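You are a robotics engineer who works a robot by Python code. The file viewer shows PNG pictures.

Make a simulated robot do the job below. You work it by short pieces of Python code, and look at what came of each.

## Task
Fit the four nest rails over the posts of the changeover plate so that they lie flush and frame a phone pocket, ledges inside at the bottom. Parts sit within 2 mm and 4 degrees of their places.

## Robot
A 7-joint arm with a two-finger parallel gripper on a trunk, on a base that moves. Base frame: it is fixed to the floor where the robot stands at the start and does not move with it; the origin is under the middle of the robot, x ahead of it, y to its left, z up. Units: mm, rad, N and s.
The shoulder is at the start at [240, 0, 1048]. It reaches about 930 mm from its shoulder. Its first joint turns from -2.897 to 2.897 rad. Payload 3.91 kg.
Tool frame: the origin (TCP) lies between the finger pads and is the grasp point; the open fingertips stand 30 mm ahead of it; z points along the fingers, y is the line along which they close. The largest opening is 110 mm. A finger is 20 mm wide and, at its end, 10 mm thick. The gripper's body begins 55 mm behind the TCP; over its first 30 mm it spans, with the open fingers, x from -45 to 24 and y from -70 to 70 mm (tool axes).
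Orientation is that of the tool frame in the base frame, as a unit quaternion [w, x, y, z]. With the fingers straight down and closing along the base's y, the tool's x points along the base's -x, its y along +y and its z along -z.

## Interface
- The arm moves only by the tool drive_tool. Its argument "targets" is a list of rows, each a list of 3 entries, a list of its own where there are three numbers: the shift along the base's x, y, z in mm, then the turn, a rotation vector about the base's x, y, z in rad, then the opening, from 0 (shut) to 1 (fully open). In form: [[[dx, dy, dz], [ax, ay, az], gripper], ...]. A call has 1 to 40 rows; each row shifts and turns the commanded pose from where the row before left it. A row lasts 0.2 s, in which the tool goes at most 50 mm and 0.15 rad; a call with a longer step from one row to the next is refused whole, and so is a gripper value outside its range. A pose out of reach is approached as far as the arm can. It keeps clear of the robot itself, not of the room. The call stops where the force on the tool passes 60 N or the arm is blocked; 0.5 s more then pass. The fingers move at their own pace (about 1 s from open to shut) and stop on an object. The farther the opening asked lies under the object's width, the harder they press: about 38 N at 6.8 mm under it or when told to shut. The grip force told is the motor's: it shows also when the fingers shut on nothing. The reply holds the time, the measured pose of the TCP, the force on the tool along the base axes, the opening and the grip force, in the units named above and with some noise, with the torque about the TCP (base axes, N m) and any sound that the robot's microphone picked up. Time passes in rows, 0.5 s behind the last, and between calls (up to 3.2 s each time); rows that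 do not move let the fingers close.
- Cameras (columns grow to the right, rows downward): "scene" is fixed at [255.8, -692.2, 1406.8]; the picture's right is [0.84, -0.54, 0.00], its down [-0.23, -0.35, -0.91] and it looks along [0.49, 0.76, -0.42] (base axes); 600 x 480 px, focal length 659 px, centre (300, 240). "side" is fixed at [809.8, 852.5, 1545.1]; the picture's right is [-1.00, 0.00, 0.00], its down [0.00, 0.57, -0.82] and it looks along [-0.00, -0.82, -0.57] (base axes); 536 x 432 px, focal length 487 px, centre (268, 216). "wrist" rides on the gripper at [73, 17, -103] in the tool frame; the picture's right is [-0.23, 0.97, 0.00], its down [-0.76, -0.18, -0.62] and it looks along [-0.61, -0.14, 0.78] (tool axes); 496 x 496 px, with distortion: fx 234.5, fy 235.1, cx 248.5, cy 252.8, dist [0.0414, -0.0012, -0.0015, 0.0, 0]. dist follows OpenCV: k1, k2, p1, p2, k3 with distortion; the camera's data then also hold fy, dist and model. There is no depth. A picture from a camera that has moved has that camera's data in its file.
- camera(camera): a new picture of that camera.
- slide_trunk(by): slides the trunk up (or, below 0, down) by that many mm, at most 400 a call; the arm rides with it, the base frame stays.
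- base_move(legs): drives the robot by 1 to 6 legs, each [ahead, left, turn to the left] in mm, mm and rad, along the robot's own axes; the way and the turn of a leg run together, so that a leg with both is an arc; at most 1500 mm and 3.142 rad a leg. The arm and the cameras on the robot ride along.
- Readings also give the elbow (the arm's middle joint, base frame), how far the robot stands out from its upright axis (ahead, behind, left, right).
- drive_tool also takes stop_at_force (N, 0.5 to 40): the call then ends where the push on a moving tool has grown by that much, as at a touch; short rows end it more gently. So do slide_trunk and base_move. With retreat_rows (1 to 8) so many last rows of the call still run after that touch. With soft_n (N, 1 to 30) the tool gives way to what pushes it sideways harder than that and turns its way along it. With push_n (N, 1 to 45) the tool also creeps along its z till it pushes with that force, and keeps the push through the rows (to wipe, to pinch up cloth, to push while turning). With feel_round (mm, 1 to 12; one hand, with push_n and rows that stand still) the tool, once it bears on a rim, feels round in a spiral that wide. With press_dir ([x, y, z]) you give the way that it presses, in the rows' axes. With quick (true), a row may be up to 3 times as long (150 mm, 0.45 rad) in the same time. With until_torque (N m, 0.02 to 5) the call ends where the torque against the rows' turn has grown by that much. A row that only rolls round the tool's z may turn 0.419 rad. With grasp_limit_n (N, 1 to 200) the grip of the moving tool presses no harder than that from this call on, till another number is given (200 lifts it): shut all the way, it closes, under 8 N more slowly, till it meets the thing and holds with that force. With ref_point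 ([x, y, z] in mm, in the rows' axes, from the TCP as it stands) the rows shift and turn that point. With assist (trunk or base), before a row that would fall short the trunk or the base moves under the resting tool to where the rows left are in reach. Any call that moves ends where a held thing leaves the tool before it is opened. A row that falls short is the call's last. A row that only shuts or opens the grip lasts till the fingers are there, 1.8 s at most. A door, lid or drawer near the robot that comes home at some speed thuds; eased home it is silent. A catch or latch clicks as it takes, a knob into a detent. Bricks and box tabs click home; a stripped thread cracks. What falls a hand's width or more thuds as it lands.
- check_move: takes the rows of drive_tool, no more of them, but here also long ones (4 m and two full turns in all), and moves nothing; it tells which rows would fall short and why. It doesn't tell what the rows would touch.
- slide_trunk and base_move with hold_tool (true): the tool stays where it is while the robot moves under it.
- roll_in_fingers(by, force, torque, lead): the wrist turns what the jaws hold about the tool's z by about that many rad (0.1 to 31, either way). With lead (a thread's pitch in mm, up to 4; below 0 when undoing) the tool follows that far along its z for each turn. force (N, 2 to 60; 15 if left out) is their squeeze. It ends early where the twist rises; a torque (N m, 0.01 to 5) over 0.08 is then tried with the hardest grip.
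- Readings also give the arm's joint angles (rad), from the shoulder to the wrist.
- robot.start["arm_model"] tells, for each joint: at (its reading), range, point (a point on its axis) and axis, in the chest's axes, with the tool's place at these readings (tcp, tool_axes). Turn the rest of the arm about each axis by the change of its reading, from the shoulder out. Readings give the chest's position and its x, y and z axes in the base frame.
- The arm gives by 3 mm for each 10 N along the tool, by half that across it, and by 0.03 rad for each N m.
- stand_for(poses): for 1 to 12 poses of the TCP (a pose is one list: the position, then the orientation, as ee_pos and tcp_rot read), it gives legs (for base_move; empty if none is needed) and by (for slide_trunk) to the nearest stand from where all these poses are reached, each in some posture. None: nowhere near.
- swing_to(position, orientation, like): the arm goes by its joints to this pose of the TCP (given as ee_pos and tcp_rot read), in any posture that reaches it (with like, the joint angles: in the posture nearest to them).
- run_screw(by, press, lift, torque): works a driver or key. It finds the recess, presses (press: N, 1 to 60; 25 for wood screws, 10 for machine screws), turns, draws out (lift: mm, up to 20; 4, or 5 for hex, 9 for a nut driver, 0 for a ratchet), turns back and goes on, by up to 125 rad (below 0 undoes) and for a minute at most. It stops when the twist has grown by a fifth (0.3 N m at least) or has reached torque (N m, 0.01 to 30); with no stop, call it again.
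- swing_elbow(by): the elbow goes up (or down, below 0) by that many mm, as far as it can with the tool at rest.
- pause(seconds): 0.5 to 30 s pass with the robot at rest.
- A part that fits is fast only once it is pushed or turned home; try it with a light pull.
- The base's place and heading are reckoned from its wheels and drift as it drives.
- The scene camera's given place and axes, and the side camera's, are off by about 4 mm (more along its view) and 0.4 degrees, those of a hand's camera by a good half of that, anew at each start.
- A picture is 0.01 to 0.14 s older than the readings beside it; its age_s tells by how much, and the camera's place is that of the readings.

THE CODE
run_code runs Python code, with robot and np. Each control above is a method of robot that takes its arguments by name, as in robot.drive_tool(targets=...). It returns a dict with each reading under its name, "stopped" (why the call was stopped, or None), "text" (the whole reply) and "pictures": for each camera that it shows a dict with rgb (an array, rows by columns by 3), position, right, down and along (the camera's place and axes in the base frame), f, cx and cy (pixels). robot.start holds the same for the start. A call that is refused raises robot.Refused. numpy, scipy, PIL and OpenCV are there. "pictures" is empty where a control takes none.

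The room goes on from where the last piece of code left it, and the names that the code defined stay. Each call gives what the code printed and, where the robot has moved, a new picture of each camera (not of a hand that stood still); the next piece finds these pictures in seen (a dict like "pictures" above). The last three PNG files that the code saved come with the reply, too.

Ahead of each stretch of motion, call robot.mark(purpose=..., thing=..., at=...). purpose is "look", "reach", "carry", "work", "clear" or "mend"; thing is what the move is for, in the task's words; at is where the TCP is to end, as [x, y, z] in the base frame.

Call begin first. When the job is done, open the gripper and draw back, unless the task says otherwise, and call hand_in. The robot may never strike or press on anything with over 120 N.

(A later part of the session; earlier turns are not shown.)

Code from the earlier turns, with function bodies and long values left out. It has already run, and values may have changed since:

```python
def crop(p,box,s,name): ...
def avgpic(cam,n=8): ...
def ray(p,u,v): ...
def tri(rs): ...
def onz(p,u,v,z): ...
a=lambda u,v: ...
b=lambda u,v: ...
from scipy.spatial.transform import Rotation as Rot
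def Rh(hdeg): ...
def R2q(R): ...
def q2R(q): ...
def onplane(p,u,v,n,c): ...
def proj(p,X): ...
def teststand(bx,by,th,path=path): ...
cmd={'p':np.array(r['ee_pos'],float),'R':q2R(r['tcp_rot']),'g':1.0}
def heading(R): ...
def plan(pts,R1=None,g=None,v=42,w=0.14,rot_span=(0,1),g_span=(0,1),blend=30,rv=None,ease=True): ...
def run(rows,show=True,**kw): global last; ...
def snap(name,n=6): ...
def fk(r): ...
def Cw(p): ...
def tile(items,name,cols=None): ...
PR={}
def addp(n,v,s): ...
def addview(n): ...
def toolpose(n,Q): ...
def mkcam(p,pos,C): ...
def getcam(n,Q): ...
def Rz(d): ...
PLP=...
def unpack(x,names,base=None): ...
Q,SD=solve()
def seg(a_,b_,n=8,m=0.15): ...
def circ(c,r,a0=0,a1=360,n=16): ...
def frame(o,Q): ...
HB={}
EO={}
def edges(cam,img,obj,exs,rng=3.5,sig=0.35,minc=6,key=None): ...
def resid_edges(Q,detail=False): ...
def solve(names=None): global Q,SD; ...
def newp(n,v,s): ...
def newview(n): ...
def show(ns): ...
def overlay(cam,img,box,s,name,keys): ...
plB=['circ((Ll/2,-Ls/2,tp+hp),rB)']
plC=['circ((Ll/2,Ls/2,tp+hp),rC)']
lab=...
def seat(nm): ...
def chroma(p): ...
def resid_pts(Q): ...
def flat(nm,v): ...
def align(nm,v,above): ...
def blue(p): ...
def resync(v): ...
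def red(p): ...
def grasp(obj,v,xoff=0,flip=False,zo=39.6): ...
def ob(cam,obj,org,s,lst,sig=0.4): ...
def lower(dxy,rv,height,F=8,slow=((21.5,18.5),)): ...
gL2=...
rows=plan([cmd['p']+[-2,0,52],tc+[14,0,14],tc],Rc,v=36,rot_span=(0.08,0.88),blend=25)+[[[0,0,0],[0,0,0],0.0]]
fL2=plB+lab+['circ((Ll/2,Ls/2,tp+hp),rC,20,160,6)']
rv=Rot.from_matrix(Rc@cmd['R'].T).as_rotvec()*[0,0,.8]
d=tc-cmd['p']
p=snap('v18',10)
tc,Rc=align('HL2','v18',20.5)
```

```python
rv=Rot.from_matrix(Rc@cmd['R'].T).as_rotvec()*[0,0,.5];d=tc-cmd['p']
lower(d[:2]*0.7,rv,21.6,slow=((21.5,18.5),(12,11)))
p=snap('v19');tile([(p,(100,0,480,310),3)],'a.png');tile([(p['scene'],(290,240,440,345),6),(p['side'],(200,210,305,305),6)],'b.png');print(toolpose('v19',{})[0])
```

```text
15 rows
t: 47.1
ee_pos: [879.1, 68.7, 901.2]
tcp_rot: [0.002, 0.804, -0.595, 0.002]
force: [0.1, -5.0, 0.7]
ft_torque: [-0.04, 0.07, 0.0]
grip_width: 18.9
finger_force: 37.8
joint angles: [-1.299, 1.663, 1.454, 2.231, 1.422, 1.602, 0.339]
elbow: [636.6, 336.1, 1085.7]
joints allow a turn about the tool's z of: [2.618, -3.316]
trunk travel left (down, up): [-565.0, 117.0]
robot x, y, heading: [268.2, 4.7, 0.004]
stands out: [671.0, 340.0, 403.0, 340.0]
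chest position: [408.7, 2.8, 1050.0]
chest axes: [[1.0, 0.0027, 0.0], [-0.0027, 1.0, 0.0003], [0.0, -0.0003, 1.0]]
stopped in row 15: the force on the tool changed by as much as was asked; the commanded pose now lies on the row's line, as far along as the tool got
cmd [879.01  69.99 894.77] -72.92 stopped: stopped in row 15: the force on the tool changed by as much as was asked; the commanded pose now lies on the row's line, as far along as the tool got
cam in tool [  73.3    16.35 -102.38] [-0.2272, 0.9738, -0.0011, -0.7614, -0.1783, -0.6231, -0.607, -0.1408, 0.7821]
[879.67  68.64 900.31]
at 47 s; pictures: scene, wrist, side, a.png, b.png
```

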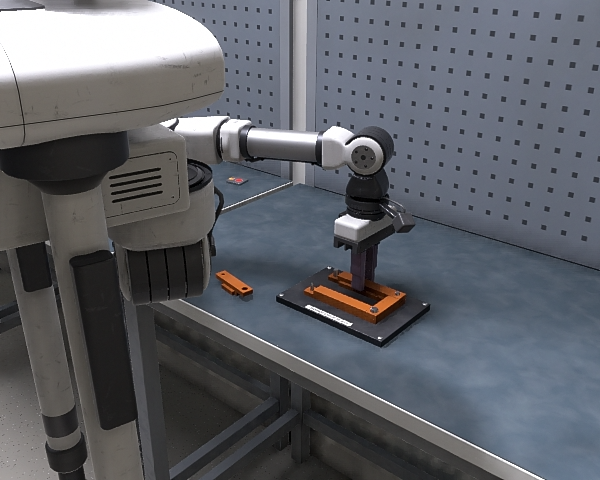

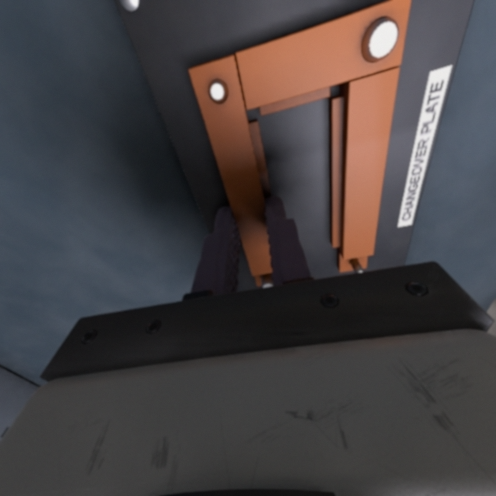

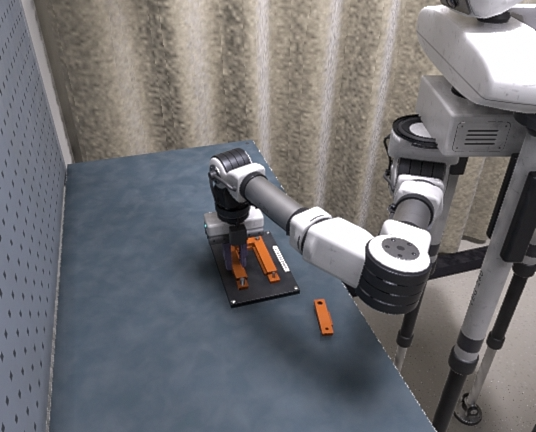

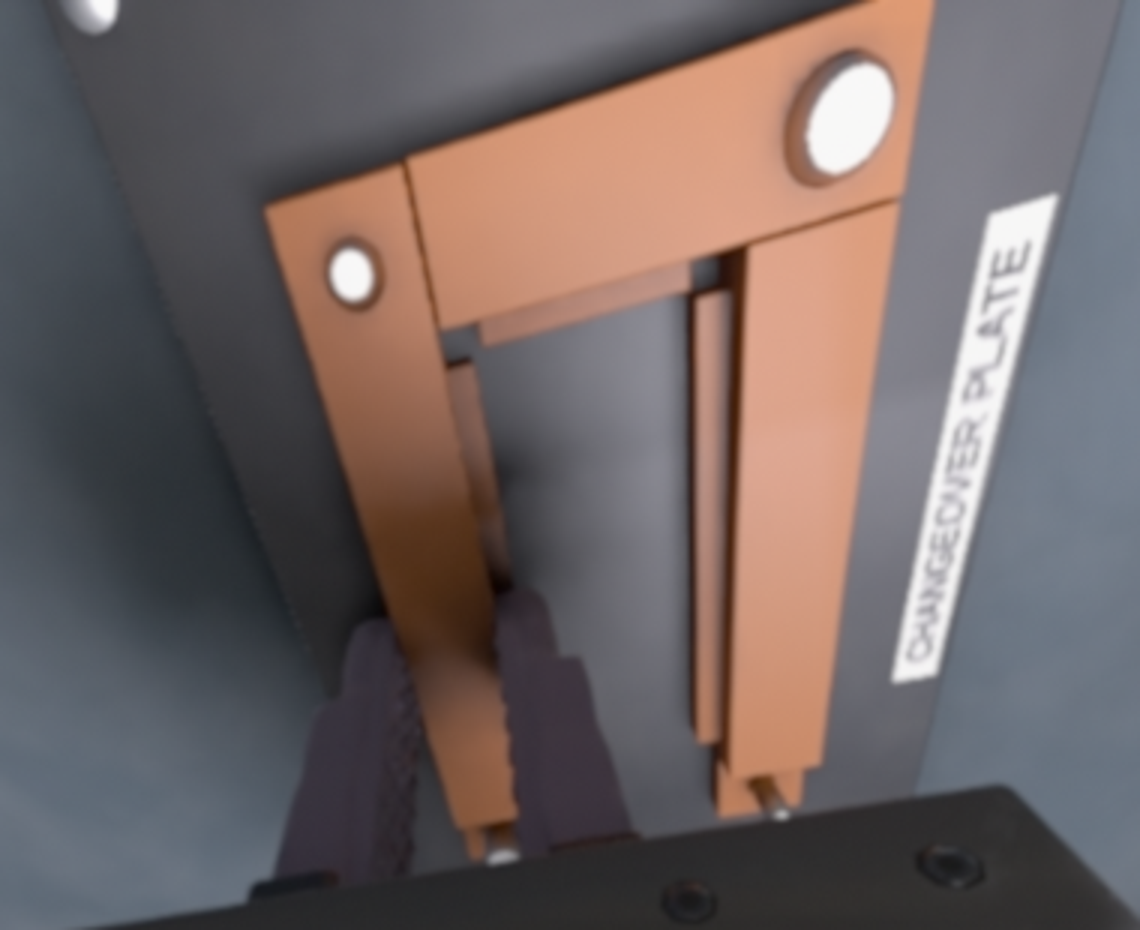

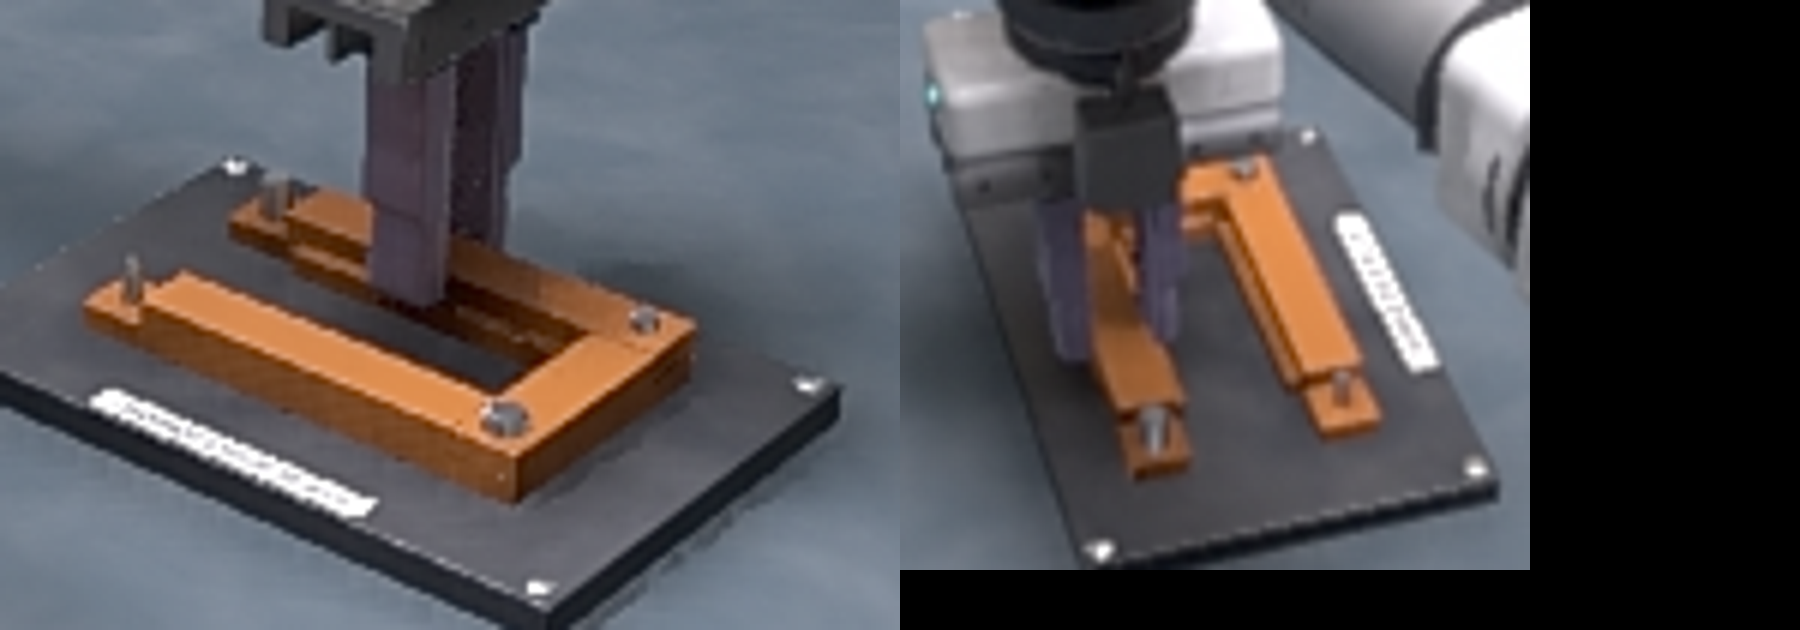

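```python
resync('v19');cmd['R']=Rot.from_rotvec(0.5*Rot.from_matrix(Rh(heading(cmd['R']))@cmd['R'].T).as_rotvec()).as_matrix()@cmd['R']
o,Rr=frame('S2',Q);tg=o+Rr@[0,0,39.4]
rows=plan([cmd['p']+[0,0,48],tg+[12,-10,58],tg+[0,0,30]],Rh(Q['S2'][2]+180),g=40/110,v=36,rot_span=(0.12,0.9),blend=25);print(len(rows))
for r_ in rows: r_[2]=max(r_[2],36/110)
ts,Rs=seat('HS2');dd=ts-o
chk=robot.check_move(targets=rows+[[[0,0,-32],[0,0,0],.3],[[0,0,52],[0,0,0],.2],[[dd[0],dd[1],0],[0,0,np.radians(101)],.2],[[0,0,-42],[0,0,0],.2]])['text'];print(chk)
assert chk.startswith('every')
robot.mark(purpose="clear",thing="long nest rail with one low end",at=[879,69,925])
run([[[0,0,0],[0,0,0],36/110]],show=False)
robot.mark(purpose="reach",thing="short nest rail with two high ends",at=list(tg))
run(rows);p=snap('v20');tile([(p,(130,70,380,300),5)],'a.png');tile([(p['scene'],(290,255,440,345),6),(p['side'],(205,215,305,305),6)],'b.png')
```

```text
10
every row is in reach
t: 51.1
ee_pos: [704.8, 208.9, 921.1]
tcp_rot: [-0.001, 0.742, -0.671, 0.0]
force: [-0.1, -0.3, 1.2]
ft_torque: [-0.01, 0.02, 0.03]
grip_width: 38.9
finger_force: 0.0
joint angles: [-2.035, 1.552, 1.295, 2.499, 1.363, 1.751, 0.991]
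elbow: [376.4, 339.9, 1054.4]
joints allow a turn about the tool's z of: [1.92, -0.175]
trunk travel left (down, up): [-565.0, 117.0]
robot x, y, heading: [268.2, 4.8, 0.004]
stands out: [496.0, 340.0, 405.0, 340.0]
chest position: [408.6, 3.1, 1050.6]
chest axes: [[1.0, 0.0028, 0.0001], [-0.0028, 1.0, 0.0], [-0.0001, 0.0, 1.0]]
cmd [706.89 206.36 918.48] -84.08 stopped: None
cam in tool [  73.61   16.02 -103.32] [-0.2251, 0.9743, -0.0019, -0.7609, -0.177, -0.6242, -0.6086, -0.1391, 0.7813]
at 51 s; pictures: scene, wrist, side, a.png, b.png
```

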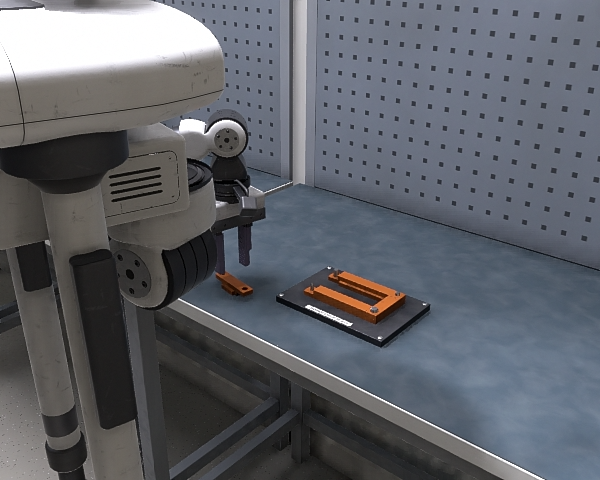

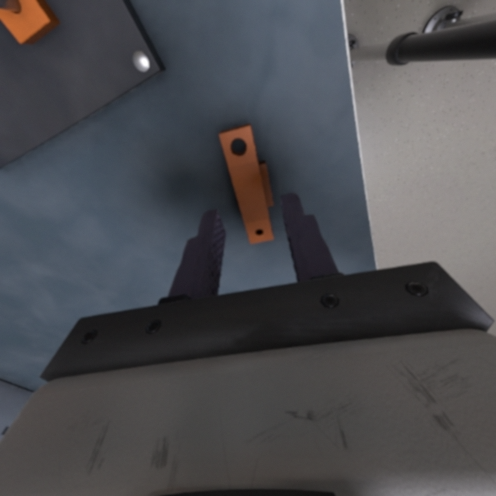

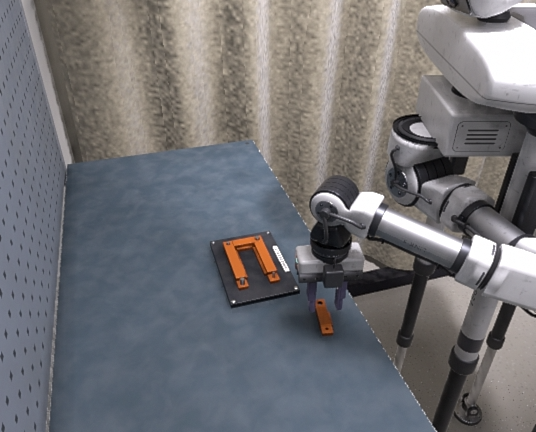

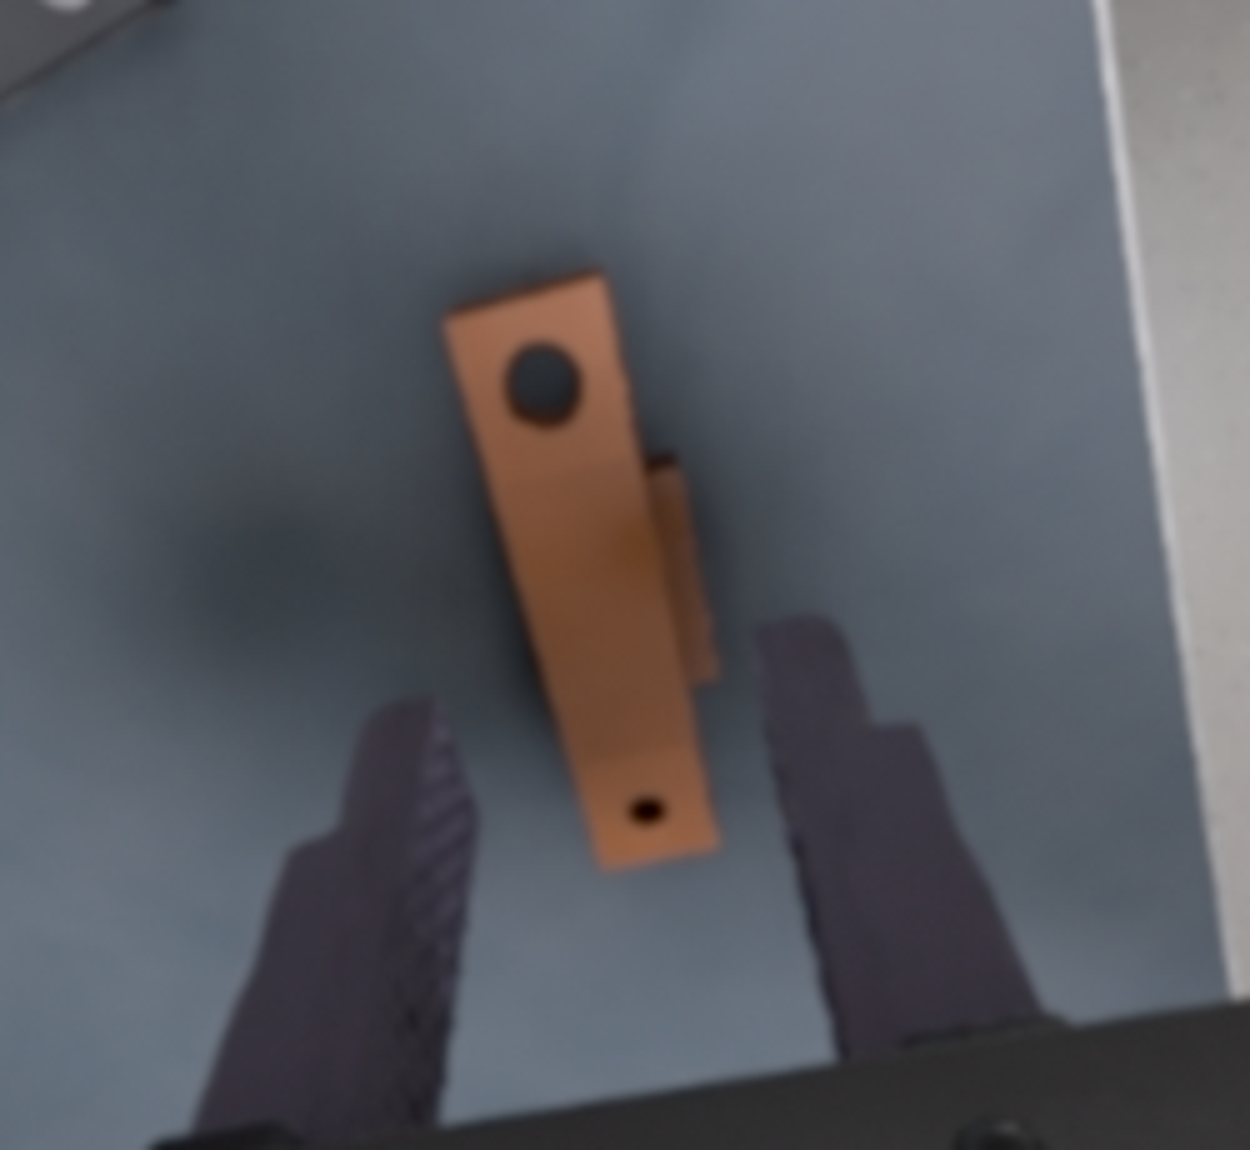

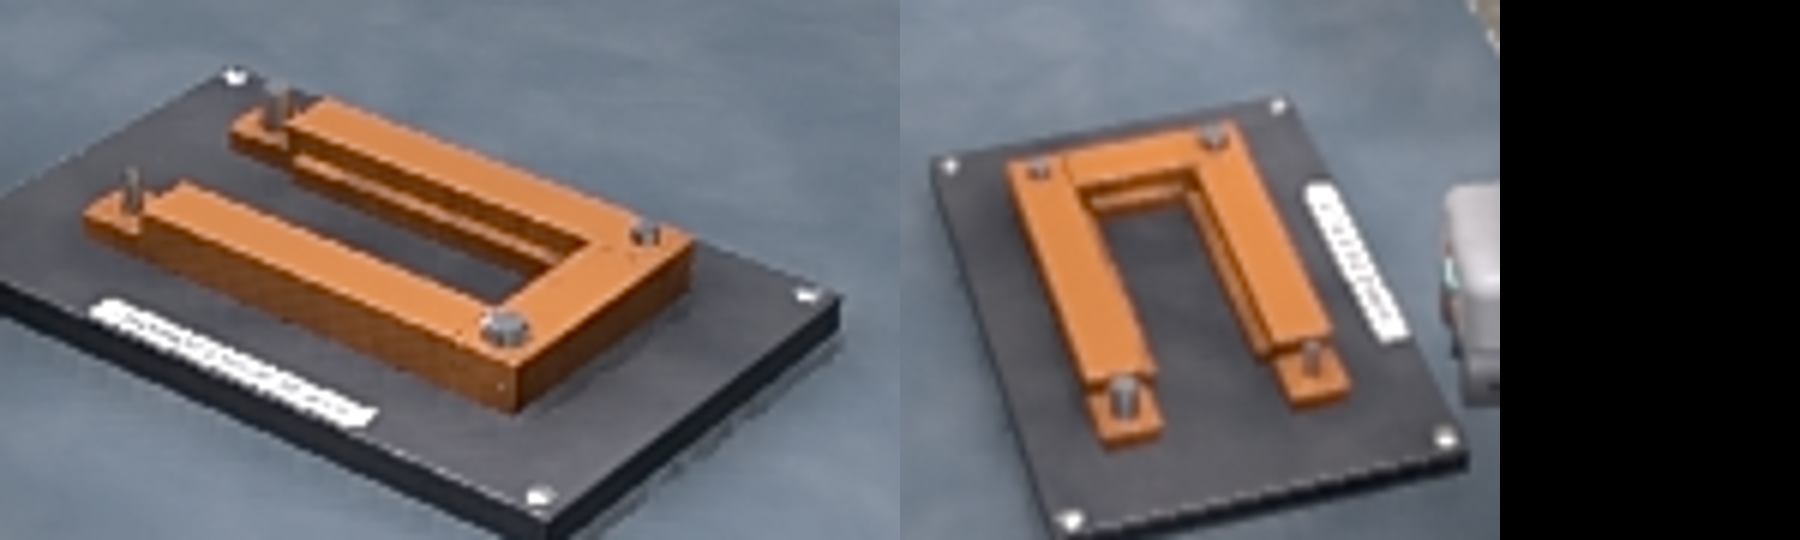

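```python
newview('v20');PR['v20'][1][:3]=[1.5,1.5,1.2]
ob('v20','S2',(130,70),5,[('-H,0,h',(543,385)),('H,0,h',(647,810)),('-H+lg,w/2+lw,lh',(683,466)),('H-lg,w/2+lw,lh',(722,680))],0.4)
ob('v20','PL',(0,0),1,[(PLP['scrA'],(142,62))],1.2)
solve(['v20','S2'])
gS2=['circ((-H,0,h),hD)','seg((-H-e,-w/2,h),(-H-e,w/2,h))','seg((-H-e,-w/2,h),(-12,-w/2,h))','seg((-H-e,w/2,h),(-H+10,w/2,h))','seg((H+e,-w/2,h),(H+e,w/4,h),6,.2)','seg((20,-w/2,h),(H+e,-w/2,h),6)']
Q['hD']=5.1;EO[('v15','L2')]=EO[('v15','L2')][:-1]
edges('v20',red(p),'S2',gS2+['seg((20,w/2,h),(H+e,w/2,h),6)'],rng=2);solve(['v20','S2','hD'])
show(['v20','S2','hD']);resid_edges(Q,['v20'])
t,R=toolpose('v20',Q);o,Rr=frame('S2',Q);d=R.T@(o-t);print(t,heading(R),R[:,2]*1000,'rail bottom in tool',d)
dd=seat('HS2')[0]-o
print(robot.check_move(targets=[[list(o+[0,0,39.4]-t),[0,0,0],.3],[[0,0,52],[0,0,0],.2],[[dd[0],dd[1],0],[0,0,np.radians(101)],.2],[[0,0,-42],[0,0,0],.2]])['text'])
```

```text
v20 [1.0289, 0.3573, -1.4158, -0.0004, -0.0004, 0.0001] +- [0.373, 0.368, 0.338, 0.002, 0.002, 0.002]
S2 [706.84, 206.43, 95.91] +- [0.348, 0.362, 0.152]
hD 5.03 +- 0.109
v20 S2 circ((-H,0,h),hD) 16 mean -0.00 sd 0.17
v20 S2 seg((-H-e,-w/2,h),(-H-e,w/2,h)) 8 mean 0.11 sd 0.09
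v20 S2 seg((-H-e,-w/2,h),(-12,-w/2,h)) 8 mean 0.08 sd 0.12
v20 S2 seg((-H-e,w/2,h),(-H+10,w/2,h)) 8 mean -0.09 sd 0.19
v20 S2 seg((H+e,-w/2,h),(H+e,w/4,h),6,.2) 6 mean -0.11 sd 0.09
v20 S2 seg((20,-w/2,h),(H+e,-w/2,h),6) 6 mean 0.19 sd 0.05
v20 S2 seg((20,w/2,h),(H+e,w/2,h),6) 6 mean -0.23 sd 0.16
[706.5  208.98 919.84] -84.1150726506485 [   -0.19     3.11 -1000.  ] rail bottom in tool [ 2.79 -0.07 70.76]
every row is in reach
at 51 s; pictures: scene, wrist, side
```

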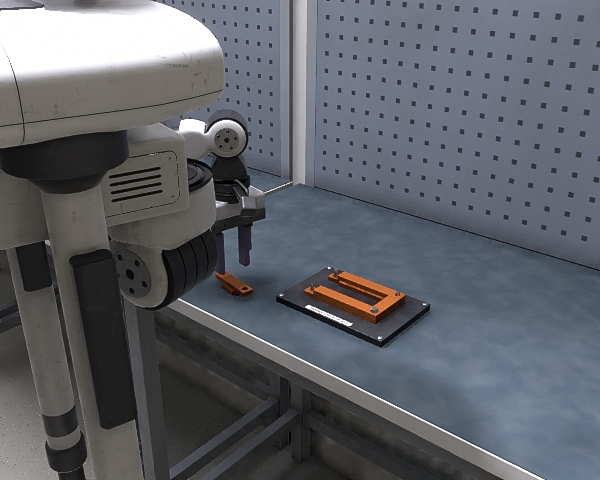

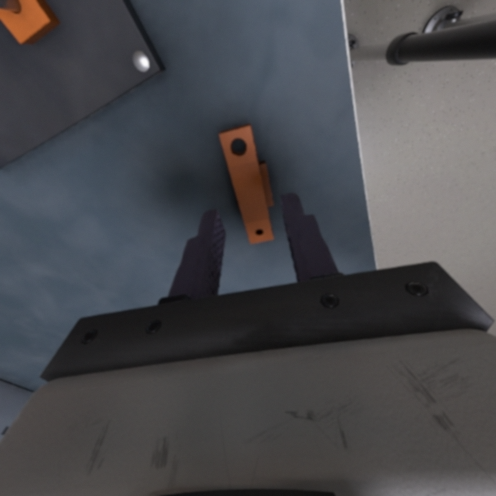

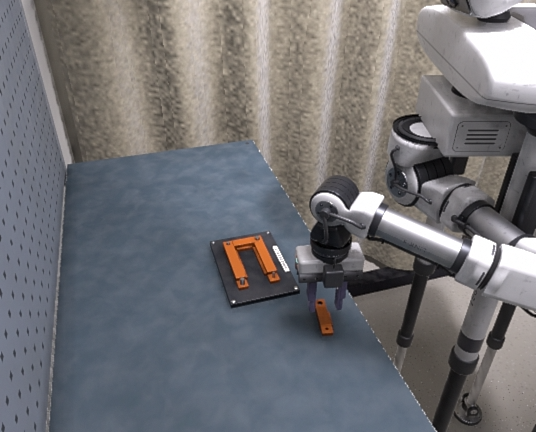

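```python
grasp('S2','v20',xoff=1.5,flip=True,zo=39.6);p=snap('v21');tile([(p,(130,70,380,300),5)],'a.png');print(toolpose('v21',{}))
```

```text
t: 53.4
ee_pos: [705.3, 206.4, 887.9]
tcp_rot: [0.0, 0.743, -0.67, 0.002]
force: [-0.5, 0.5, -0.2]
mean force: [0.13, 0.58, 0.03]
ft_torque: [0.01, 0.0, -0.03]
grip_width: 18.9
finger_force: 38.2
joint angles: [-2.046, 1.511, 1.396, 2.522, 1.463, 1.717, 0.991]
elbow: [372.1, 340.9, 1035.9]
joints allow a turn about the tool's z of: [1.92, -0.175]
trunk travel left (down, up): [-565.0, 117.0]
robot x, y, heading: [268.2, 4.8, 0.004]
stands out: [496.0, 340.0, 400.0, 340.0]
chest position: [409.4, 2.3, 1051.7]
chest axes: [[1.0, 0.0028, 0.0], [-0.0028, 1.0, 0.0], [0.0, 0.0, 1.0]]
cmd [707.08 205.3  887.31] -84.06 stopped: None
cam in tool [  73.32   16.03 -104.13] [-0.2274, 0.9738, -0.0018, -0.761, -0.1788, -0.6237, -0.6076, -0.1405, 0.7817]
(array([706.12, 206.32, 888.81]), array([[ 0.1 , -0.99,  0.  ],
       [-0.99, -0.1 , -0.  ],
       [ 0.  , -0.  , -1.  ]]))
at 53 s; pictures: scene, wrist, side, a.png
```

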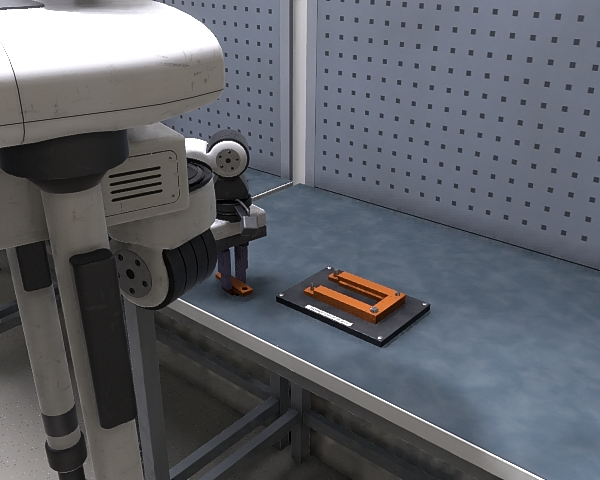

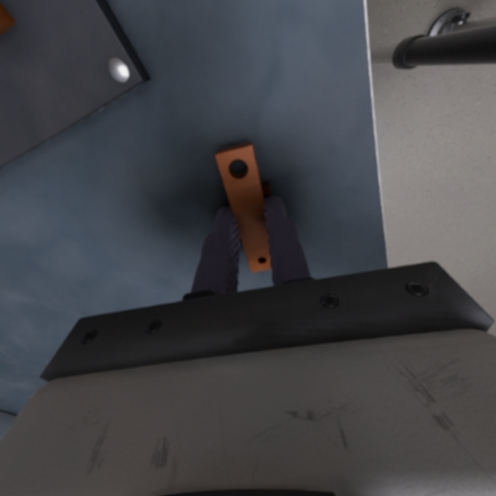

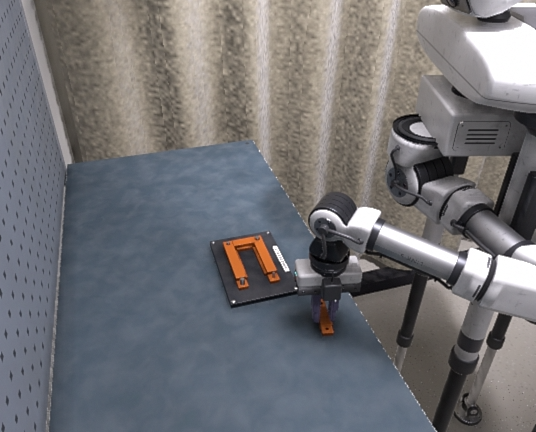

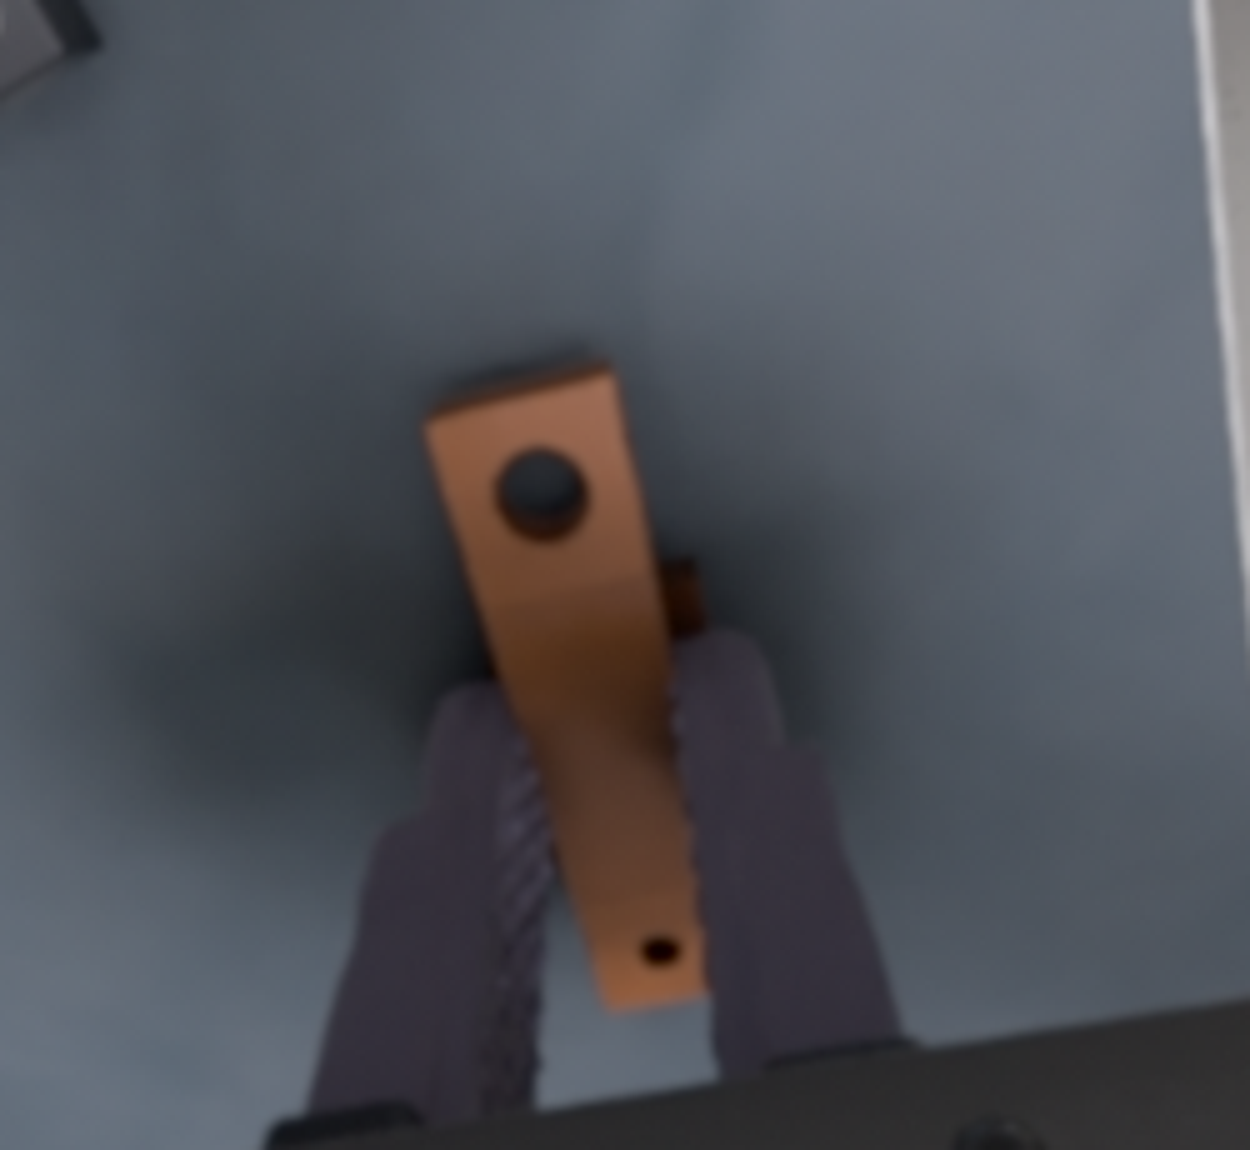

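```python
newview('v21');PR['v21'][1][:3]=[1.5,1.5,1.2];HB['HS2']=np.diag([-1.,1,-1]);newp('HS2',[0.5,0,39.3,0,0,-.002],[3,.3,1.5,.01,.012,.004]);flat('HS2','v21')
ob('tool','HS2',(130,70),5,[('-H,0,h',(542,495)),('H,0,h',(660,951))],0.4)
solve(['v21','HS2'])
for it in range(2):
    edges('tool',red(p),'HS2',gS2,rng=2);solve(['v21','HS2'])
show(['v21','HS2'])
tc,Rc=align('HS2','v21',22)
print(tc,heading(Rc));assert np.linalg.norm(tc-[831,113,922])<5 and abs(heading(Rc)-16.9)<1
robot.mark(purpose="carry",thing="short nest rail with two high ends",at=[831,113,900])
rows=plan([cmd['p']+[2,0,54],tc+[-3,3,20],tc],Rc,v=34,rot_span=(0.1,0.82),blend=22)+[[[0,0,0],[0,0,0],0.0]];print(len(rows))
chk=robot.check_move(targets=rows)['text'];print(chk);assert chk.startswith('every')
run(rows);p=snap('v22',10);tile([(p,(116,20,496,310),4)],'a.png');tile([(p['scene'],(270,240,420,345),6),(p['side'],(200,210,305,305),6)],'b.png')
```

```text
v21 [0.0, 0.0, -0.5637, -0.0003, -0.0, 0.0] +- [1.5, 1.5, 0.365, 0.002, 0.002, 0.002]
HS2 [0.032, 0.0838, 39.0636, -0.0006, -0.0032, -0.0029] +- [0.193, 0.148, 0.339, 0.009, 0.004, 0.002]
hole -1 off its post (rail axes) [131.75 -92.48 -11.57]
hole 1 off its post (rail axes) [  53.09 -157.53  -11.48]
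turn needed (rail axes, mrad) [   1.53    0.73 1759.66] tool z [    1.17    -1.64 -1000.  ]
tool [706.12 206.32 888.25] -> [830.77 113.44 921.77] cmd [707.08 205.3  887.31]
[831.74 112.41 920.84] 16.76141589363152
18
every row is in reach
t: 57.3
ee_pos: [829.0, 111.6, 919.9]
tcp_rot: [0.0, 0.99, 0.144, 0.001]
force: [0.5, 0.1, -0.6]
ft_torque: [0.0, 0.0, 0.06]
grip_width: 18.9
finger_force: 38.0
joint angles: [-1.532, 1.843, 1.447, 2.337, 1.29, 1.468, -1.094]
elbow: [549.9, 348.4, 1151.6]
joints allow a turn about the tool's z of: [4.189, -0.873]
trunk travel left (down, up): [-565.0, 117.0]
robot x, y, heading: [268.1, 4.8, 0.004]
stands out: [662.0, 340.0, 420.0, 340.0]
chest position: [409.7, 2.4, 1050.8]
chest axes: [[1.0, 0.0028, -0.0001], [-0.0028, 1.0, 0.0], [0.0001, 0.0, 1.0]]
cmd [831.74 112.41 920.84] 16.76 stopped: None
cam in tool [  74.03   16.65 -104.05] [-0.2244, 0.9745, -0.0028, -0.7613, -0.177, -0.6238, -0.6084, -0.1379, 0.7816]
at 57 s; pictures: scene, wrist, side, a.png, b.png
```

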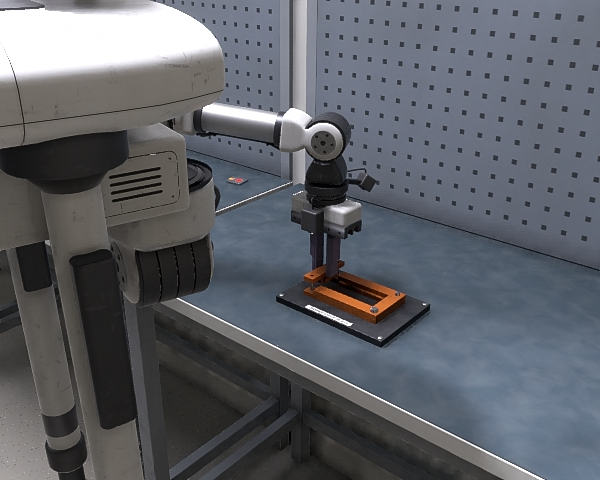

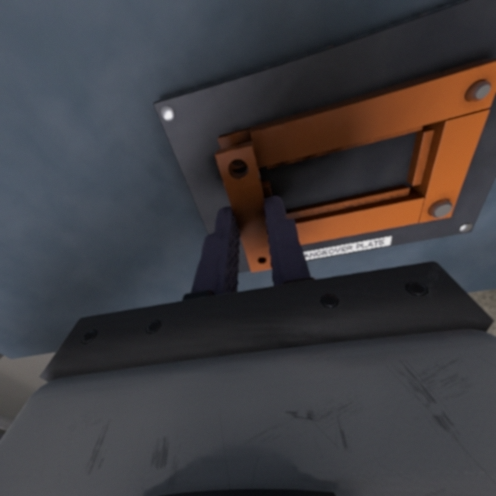

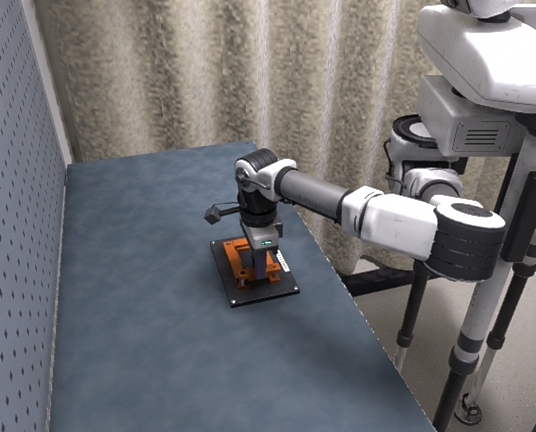

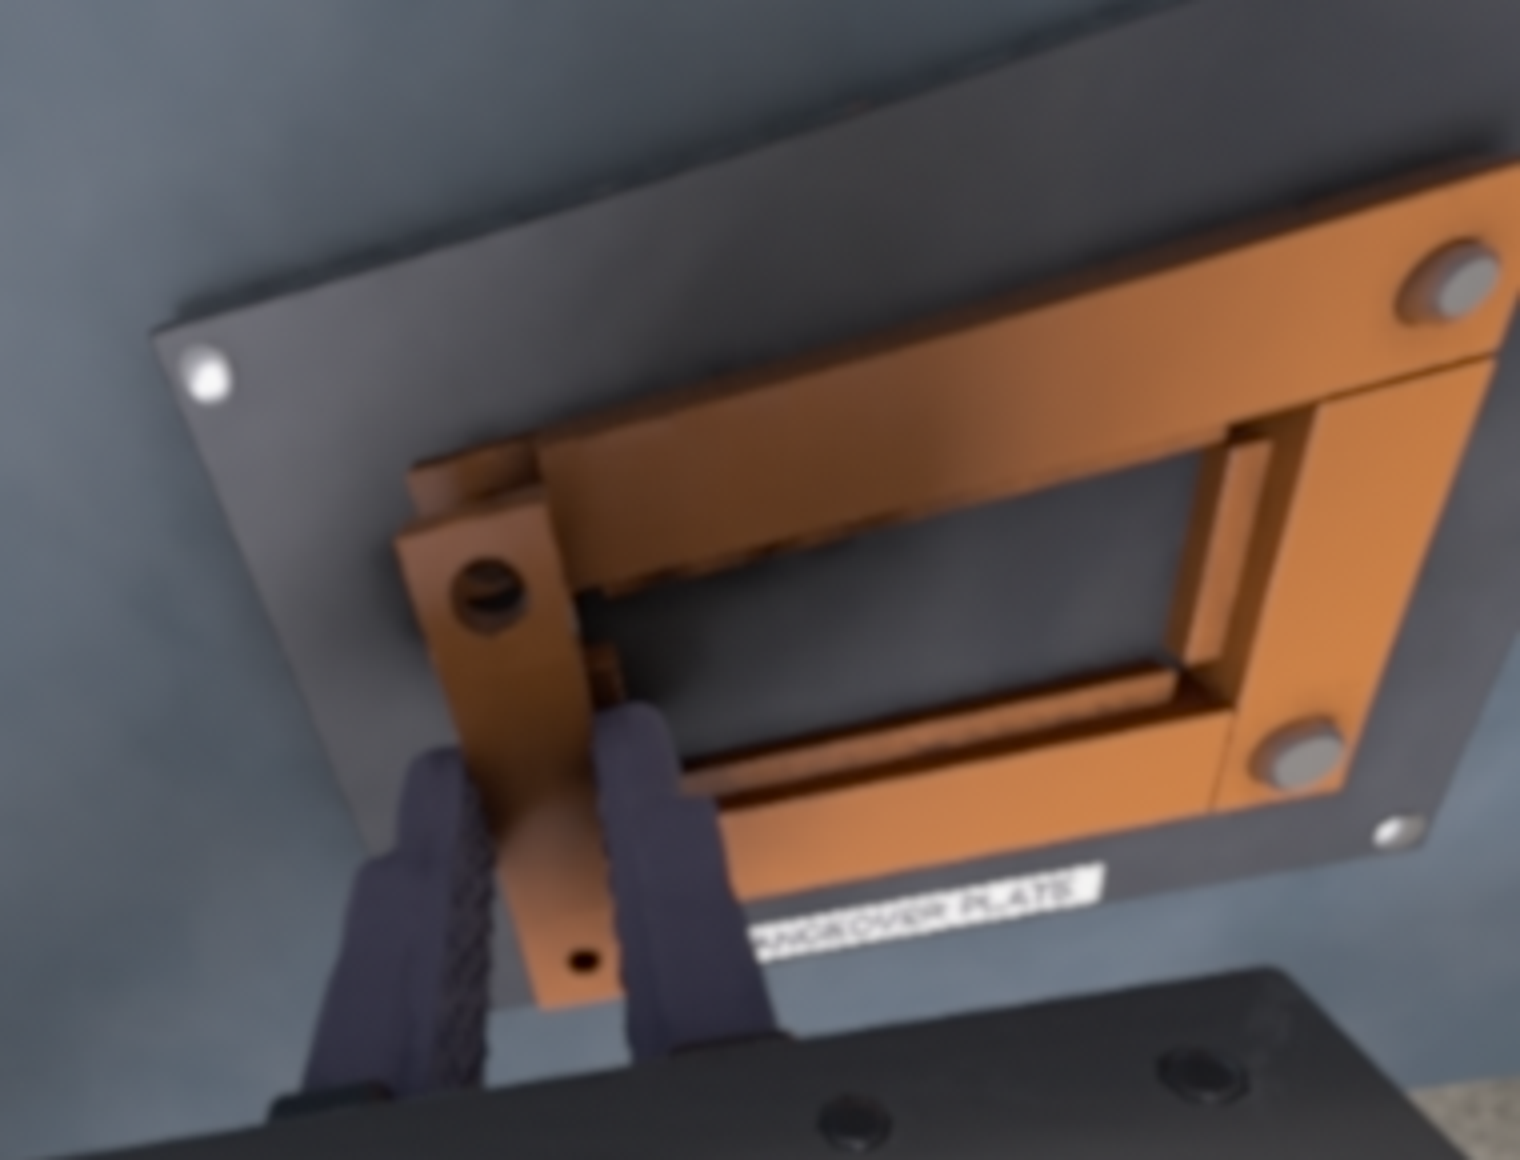

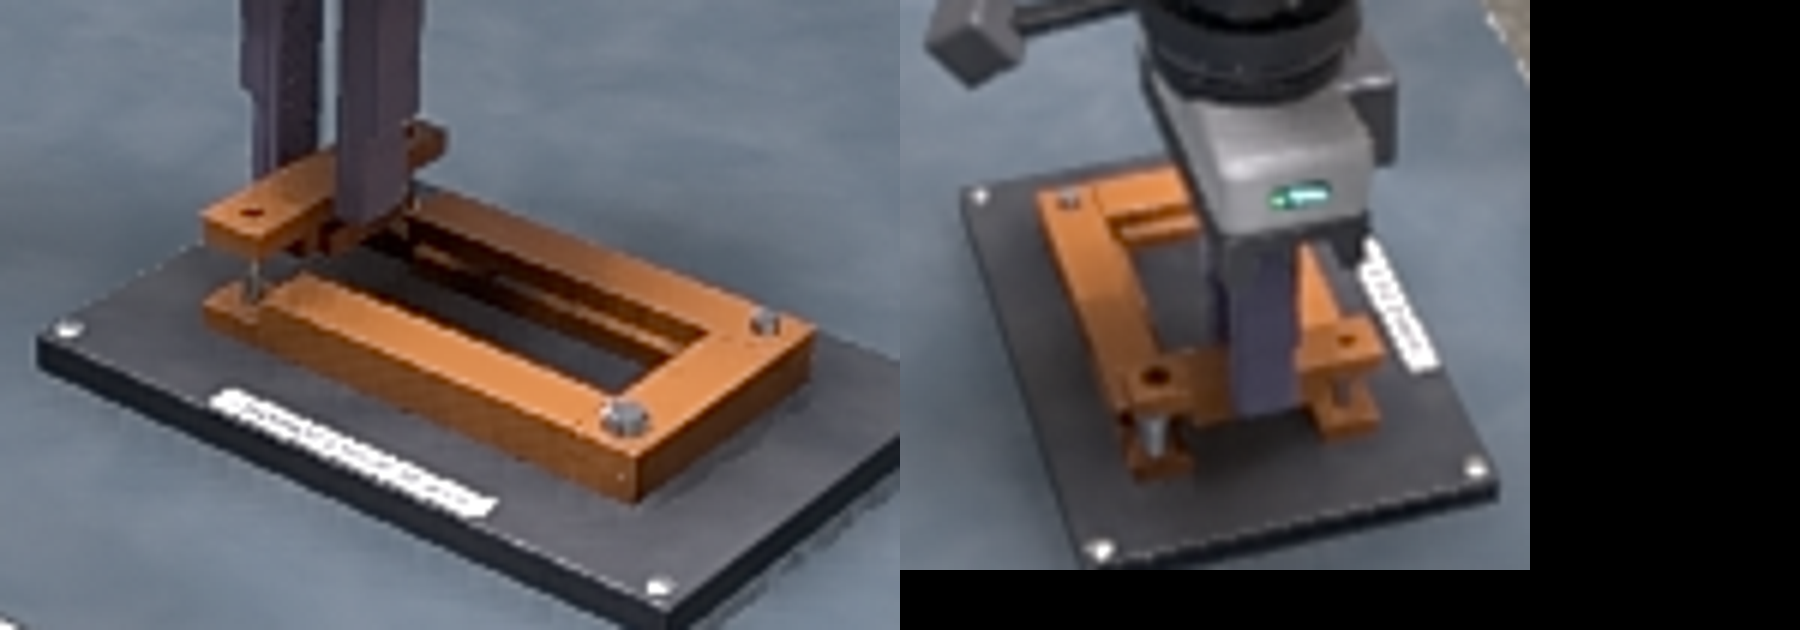

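```python
newview('v22');PR['v22'][1][:3]=[1.5,1.5,1.0]
ob('v22','PL',(116,20),4,[(PLP['C'],(1466,284)),(PLP['B'],(1305,760))],0.6);ob('v22','PL',(116,20),4,[(PLP['scrB'],(1400,831)),(PLP['scrD'],(205,374))],0.7)
ob('scene','HS2@v22',(270,240),6,[('H,0,h',(252,213))]);ob('side','HS2@v22',(200,210),6,[('-H,0,h',(257,375)),('H,0,h',(446,340))])
solve(['v22'])
fS2=plB+plC+['seg((bx,by0,tp),(-22,by0,tp),10,.05)','seg((bx,by1,tp),(-22,by1,tp),10,.05)',lab[2],'circ((-sx,sy+so,tp+sh),rs)']
for it in range(2):
    edges('v22',blue(p),'PL',fS2,rng=2);edges('tool',red(p),'HS2',gS2[4:],rng=2,key='hs2b');solve(['v22','HS2'])
show(['v22','HS2']);resid_edges(Q,['v22'])
print(resid_pts(Q).reshape(-1,2)[-11:].T)
tc,Rc=align('HS2','v22',14.2);print(tc,heading(Rc),Rc[:,2]*1000)
c=getcam('v22',Q);o,R=frame('PL',Q)
for ex in ['-Ll/2-e,Ls/2+w/2,tp+h/2','-Ll/2+lap,Ls/2+w/2,tp+h']: print((proj(c,o+R@eval(ex,{},Q))-[116,20])*4)
```

```text
v22 [-0.0621, 0.5982, -0.9068, 0.0021, -0.0002, -0.0008] +- [0.154, 0.226, 0.221, 0.002, 0.001, 0.001]
HS2 [0.0149, 0.0473, 39.0471, -0.0008, -0.0037, -0.0017] +- [0.098, 0.133, 0.129, 0.009, 0.003, 0.002]
v22 PL circ((Ll/2,-Ls/2,tp+hp),rB) 16 mean 0.01 sd 0.48
v22 PL circ((Ll/2,Ls/2,tp+hp),rC) 16 mean 0.24 sd 0.37
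v22 PL seg((bx,by0,tp),(-22,by0,tp),10,.05) 10 mean -0.36 sd 0.12
v22 PL seg((bx,by1,tp),(-22,by1,tp),10,.05) 10 mean 0.19 sd 0.14
v22 PL seg((bx,by0,tp),(bx,by1,tp),4,.25) 4 mean 0.18 sd 0.04
v22 PL circ((-sx,sy+so,tp+sh),rs) 14 mean 1.34 sd 0.25
[[ 1.45  1.19 -1.25  0.22  0.18 -0.47  0.25  0.22  0.15  0.05 -0.2 ]
 [ 1.11  1.43 -0.28  0.1  -0.33  1.15 -0.42  0.71 -0.33  0.16  0.44]]
hole -1 off its post (rail axes) [ 1.35  0.95 19.99]
hole 1 off its post (rail axes) [ 1.35  0.8  20.17]
turn needed (rail axes, mrad) [-1.75  2.82  2.18] tool z [    1.11    -0.66 -1000.  ]
tool [829.73 112.29 919.84] -> [830.68 113.46 913.96] cmd [831.74 112.41 920.84]
[832.68 113.58 914.96] 16.886351660038322 [   4.14    3.74 -999.98]
[[405.   472.89]]
[[536.14 450.27]]
at 57 s; pictures: none, as the robot has not moved
```

```python
rv=Rot.from_matrix(Rc@cmd['R'].T).as_rotvec()*[0,0,.5];d=tc-cmd['p']
run([[[float(d[0]*.75),float(d[1]*.75),float(d[2]*.55)],list(map(float,rv)),0.0],[[0,0,float(d[2]*.45)],[0,0,0],0.0]])
p=snap('v23',10);newview('v23');PR['v23'][1][:3]=[1.5,1.5,1.0]
for it in range(3): edges('v23',blue(p),'PL',fS2,rng=2.5);solve(['v23'])
resid_edges(Q,['v23']);show(['v23'])
tc,Rc=align('HS2','v23',13);print(tc,heading(Rc),Rc[:,2]*1000)
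```

```text
t: 58.0
ee_pos: [831.5, 115.3, 913.9]
tcp_rot: [0.0, 0.99, 0.144, 0.001]
force: [-0.2, -0.8, 0.0]
ft_torque: [0.02, -0.02, 0.0]
grip_width: 18.9
finger_force: 37.7
joint angles: [-1.536, 1.836, 1.464, 2.335, 1.307, 1.461, -1.087]
elbow: [554.9, 348.0, 1147.2]
joints allow a turn about the tool's z of: [4.189, -1.047]
trunk travel left (down, up): [-565.0, 117.0]
robot x, y, heading: [268.2, 4.8, 0.004]
stands out: [663.0, 340.0, 421.0, 340.0]
chest position: [409.7, 2.4, 1050.8]
chest axes: [[1.0, 0.0028, 0.0], [-0.0028, 1.0, -0.0001], [0.0, 0.0001, 1.0]]
cmd [832.45 113.29 914.96] 16.82 stopped: None
cam in tool [  72.06   16.27 -104.35] [-0.2272, 0.9738, -0.0004, -0.7618, -0.178, -0.6229, -0.6066, -0.1413, 0.7824]
v23 PL circ((Ll/2,-Ls/2,tp+hp),rB) 16 mean -0.11 sd 0.61
v23 PL circ((Ll/2,Ls/2,tp+hp),rC) 3 mean -0.13 sd 0.13
v23 PL seg((bx,by0,tp),(-22,by0,tp),10,.05) 10 mean -0.38 sd 0.08
v23 PL seg((bx,by1,tp),(-22,by1,tp),10,.05) 10 mean 0.16 sd 0.10
v23 PL seg((bx,by0,tp),(bx,by1,tp),4,.25) 4 mean 0.13 sd 0.00
v23 PL circ((-sx,sy+so,tp+sh),rs) 14 mean 1.36 sd 0.47
v23 [0.3113, -0.3603, -1.046, 0.002, 0.0005, -0.0004] +- [0.195, 0.281, 0.274, 0.002, 0.002, 0.001]
hole -1 off its post (rail axes) [-0.49 -1.65 14.09]
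hole 1 off its post (rail axes) [-0.49 -1.96 14.21]
turn needed (rail axes, mrad) [0.41 1.83 4.68] tool z [    1.44     1.68 -1000.  ]
tool [830.7  115.3  913.91] -> [830.68 113.46 912.76] cmd [832.45 113.29 914.96]
[832.43 111.44 913.8 ] 17.092409198877665 [   3.81    1.41 -999.99]
at 58 s; pictures: scene, wrist, side
```

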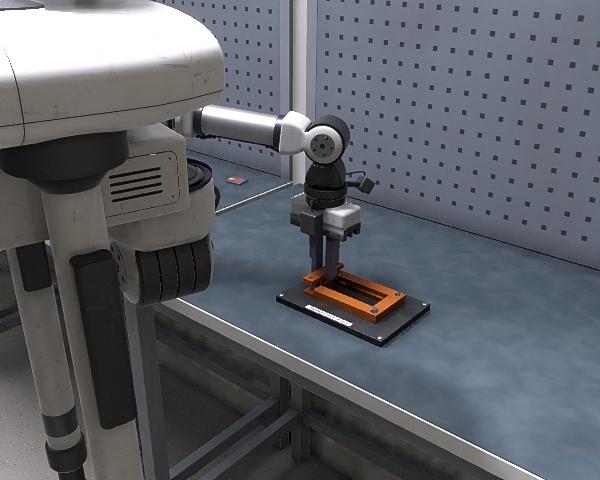

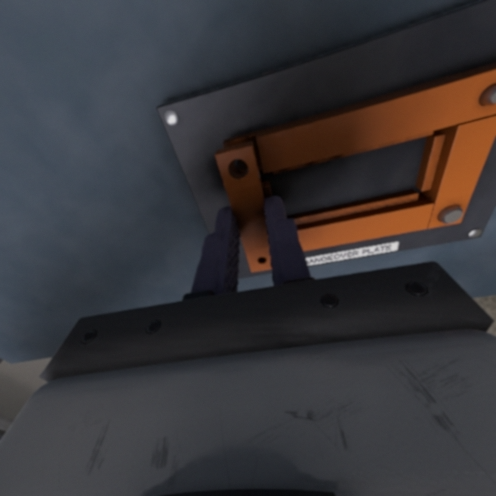

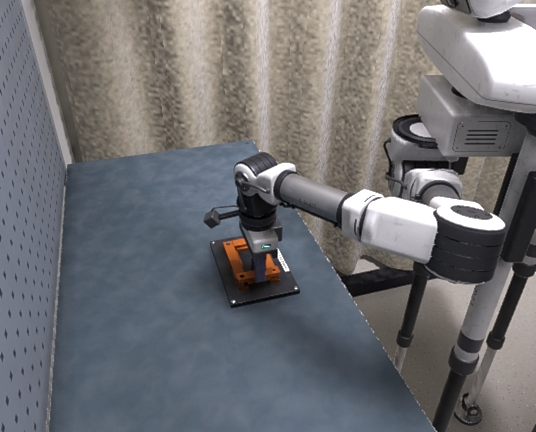

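```python
rv=Rot.from_matrix(Rc@cmd['R'].T).as_rotvec()*[0,0,.7]
lower([0.05,-1.2],rv,14.2,F=7,slow=((13,10.5),))
p=snap('v24');tile([(p,(116,20,496,310),3)],'a.png');tile([(p['scene'],(270,240,420,345),6),(p['side'],(200,210,305,305),6)],'b.png');print(toolpose('v24',{})[0])
```

```text
12 rows
t: 60.8
ee_pos: [831.3, 111.7, 900.0]
tcp_rot: [0.0, 0.989, 0.149, 0.001]
force: [-4.4, -1.1, 0.4]
ft_torque: [0.01, 0.07, 0.01]
grip_width: 18.9
finger_force: 38.4
joint angles: [-1.522, 1.826, 1.504, 2.342, 1.34, 1.442, -1.11]
elbow: [560.4, 350.7, 1145.4]
joints allow a turn about the tool's z of: [4.014, -1.396]
trunk travel left (down, up): [-566.0, 117.0]
robot x, y, heading: [268.1, 4.8, 0.004]
stands out: [663.0, 340.0, 421.0, 340.0]
chest position: [409.4, 2.3, 1050.8]
chest axes: [[1.0, 0.0029, 0.0003], [-0.0029, 1.0, 0.0001], [-0.0003, -0.0001, 1.0]]
stopped in row 11: the force on the tool changed by as much as was asked; the commanded pose now lies on the row's line, as far along as the tool got
cmd [832.5  112.09 894.86] 17.01 stopped: stopped in row 11: the force on the tool changed by as much as was asked; the commanded pose now lies on the row's line, as far along as the tool got
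cam in tool [  73.9    15.22 -103.05] [-0.2277, 0.9737, -0.0012, -0.7601, -0.1786, -0.6248, -0.6085, -0.1413, 0.7809]
[831.39 113.54 899.94]
at 61 s; pictures: scene, wrist, side, a.png, b.png
```

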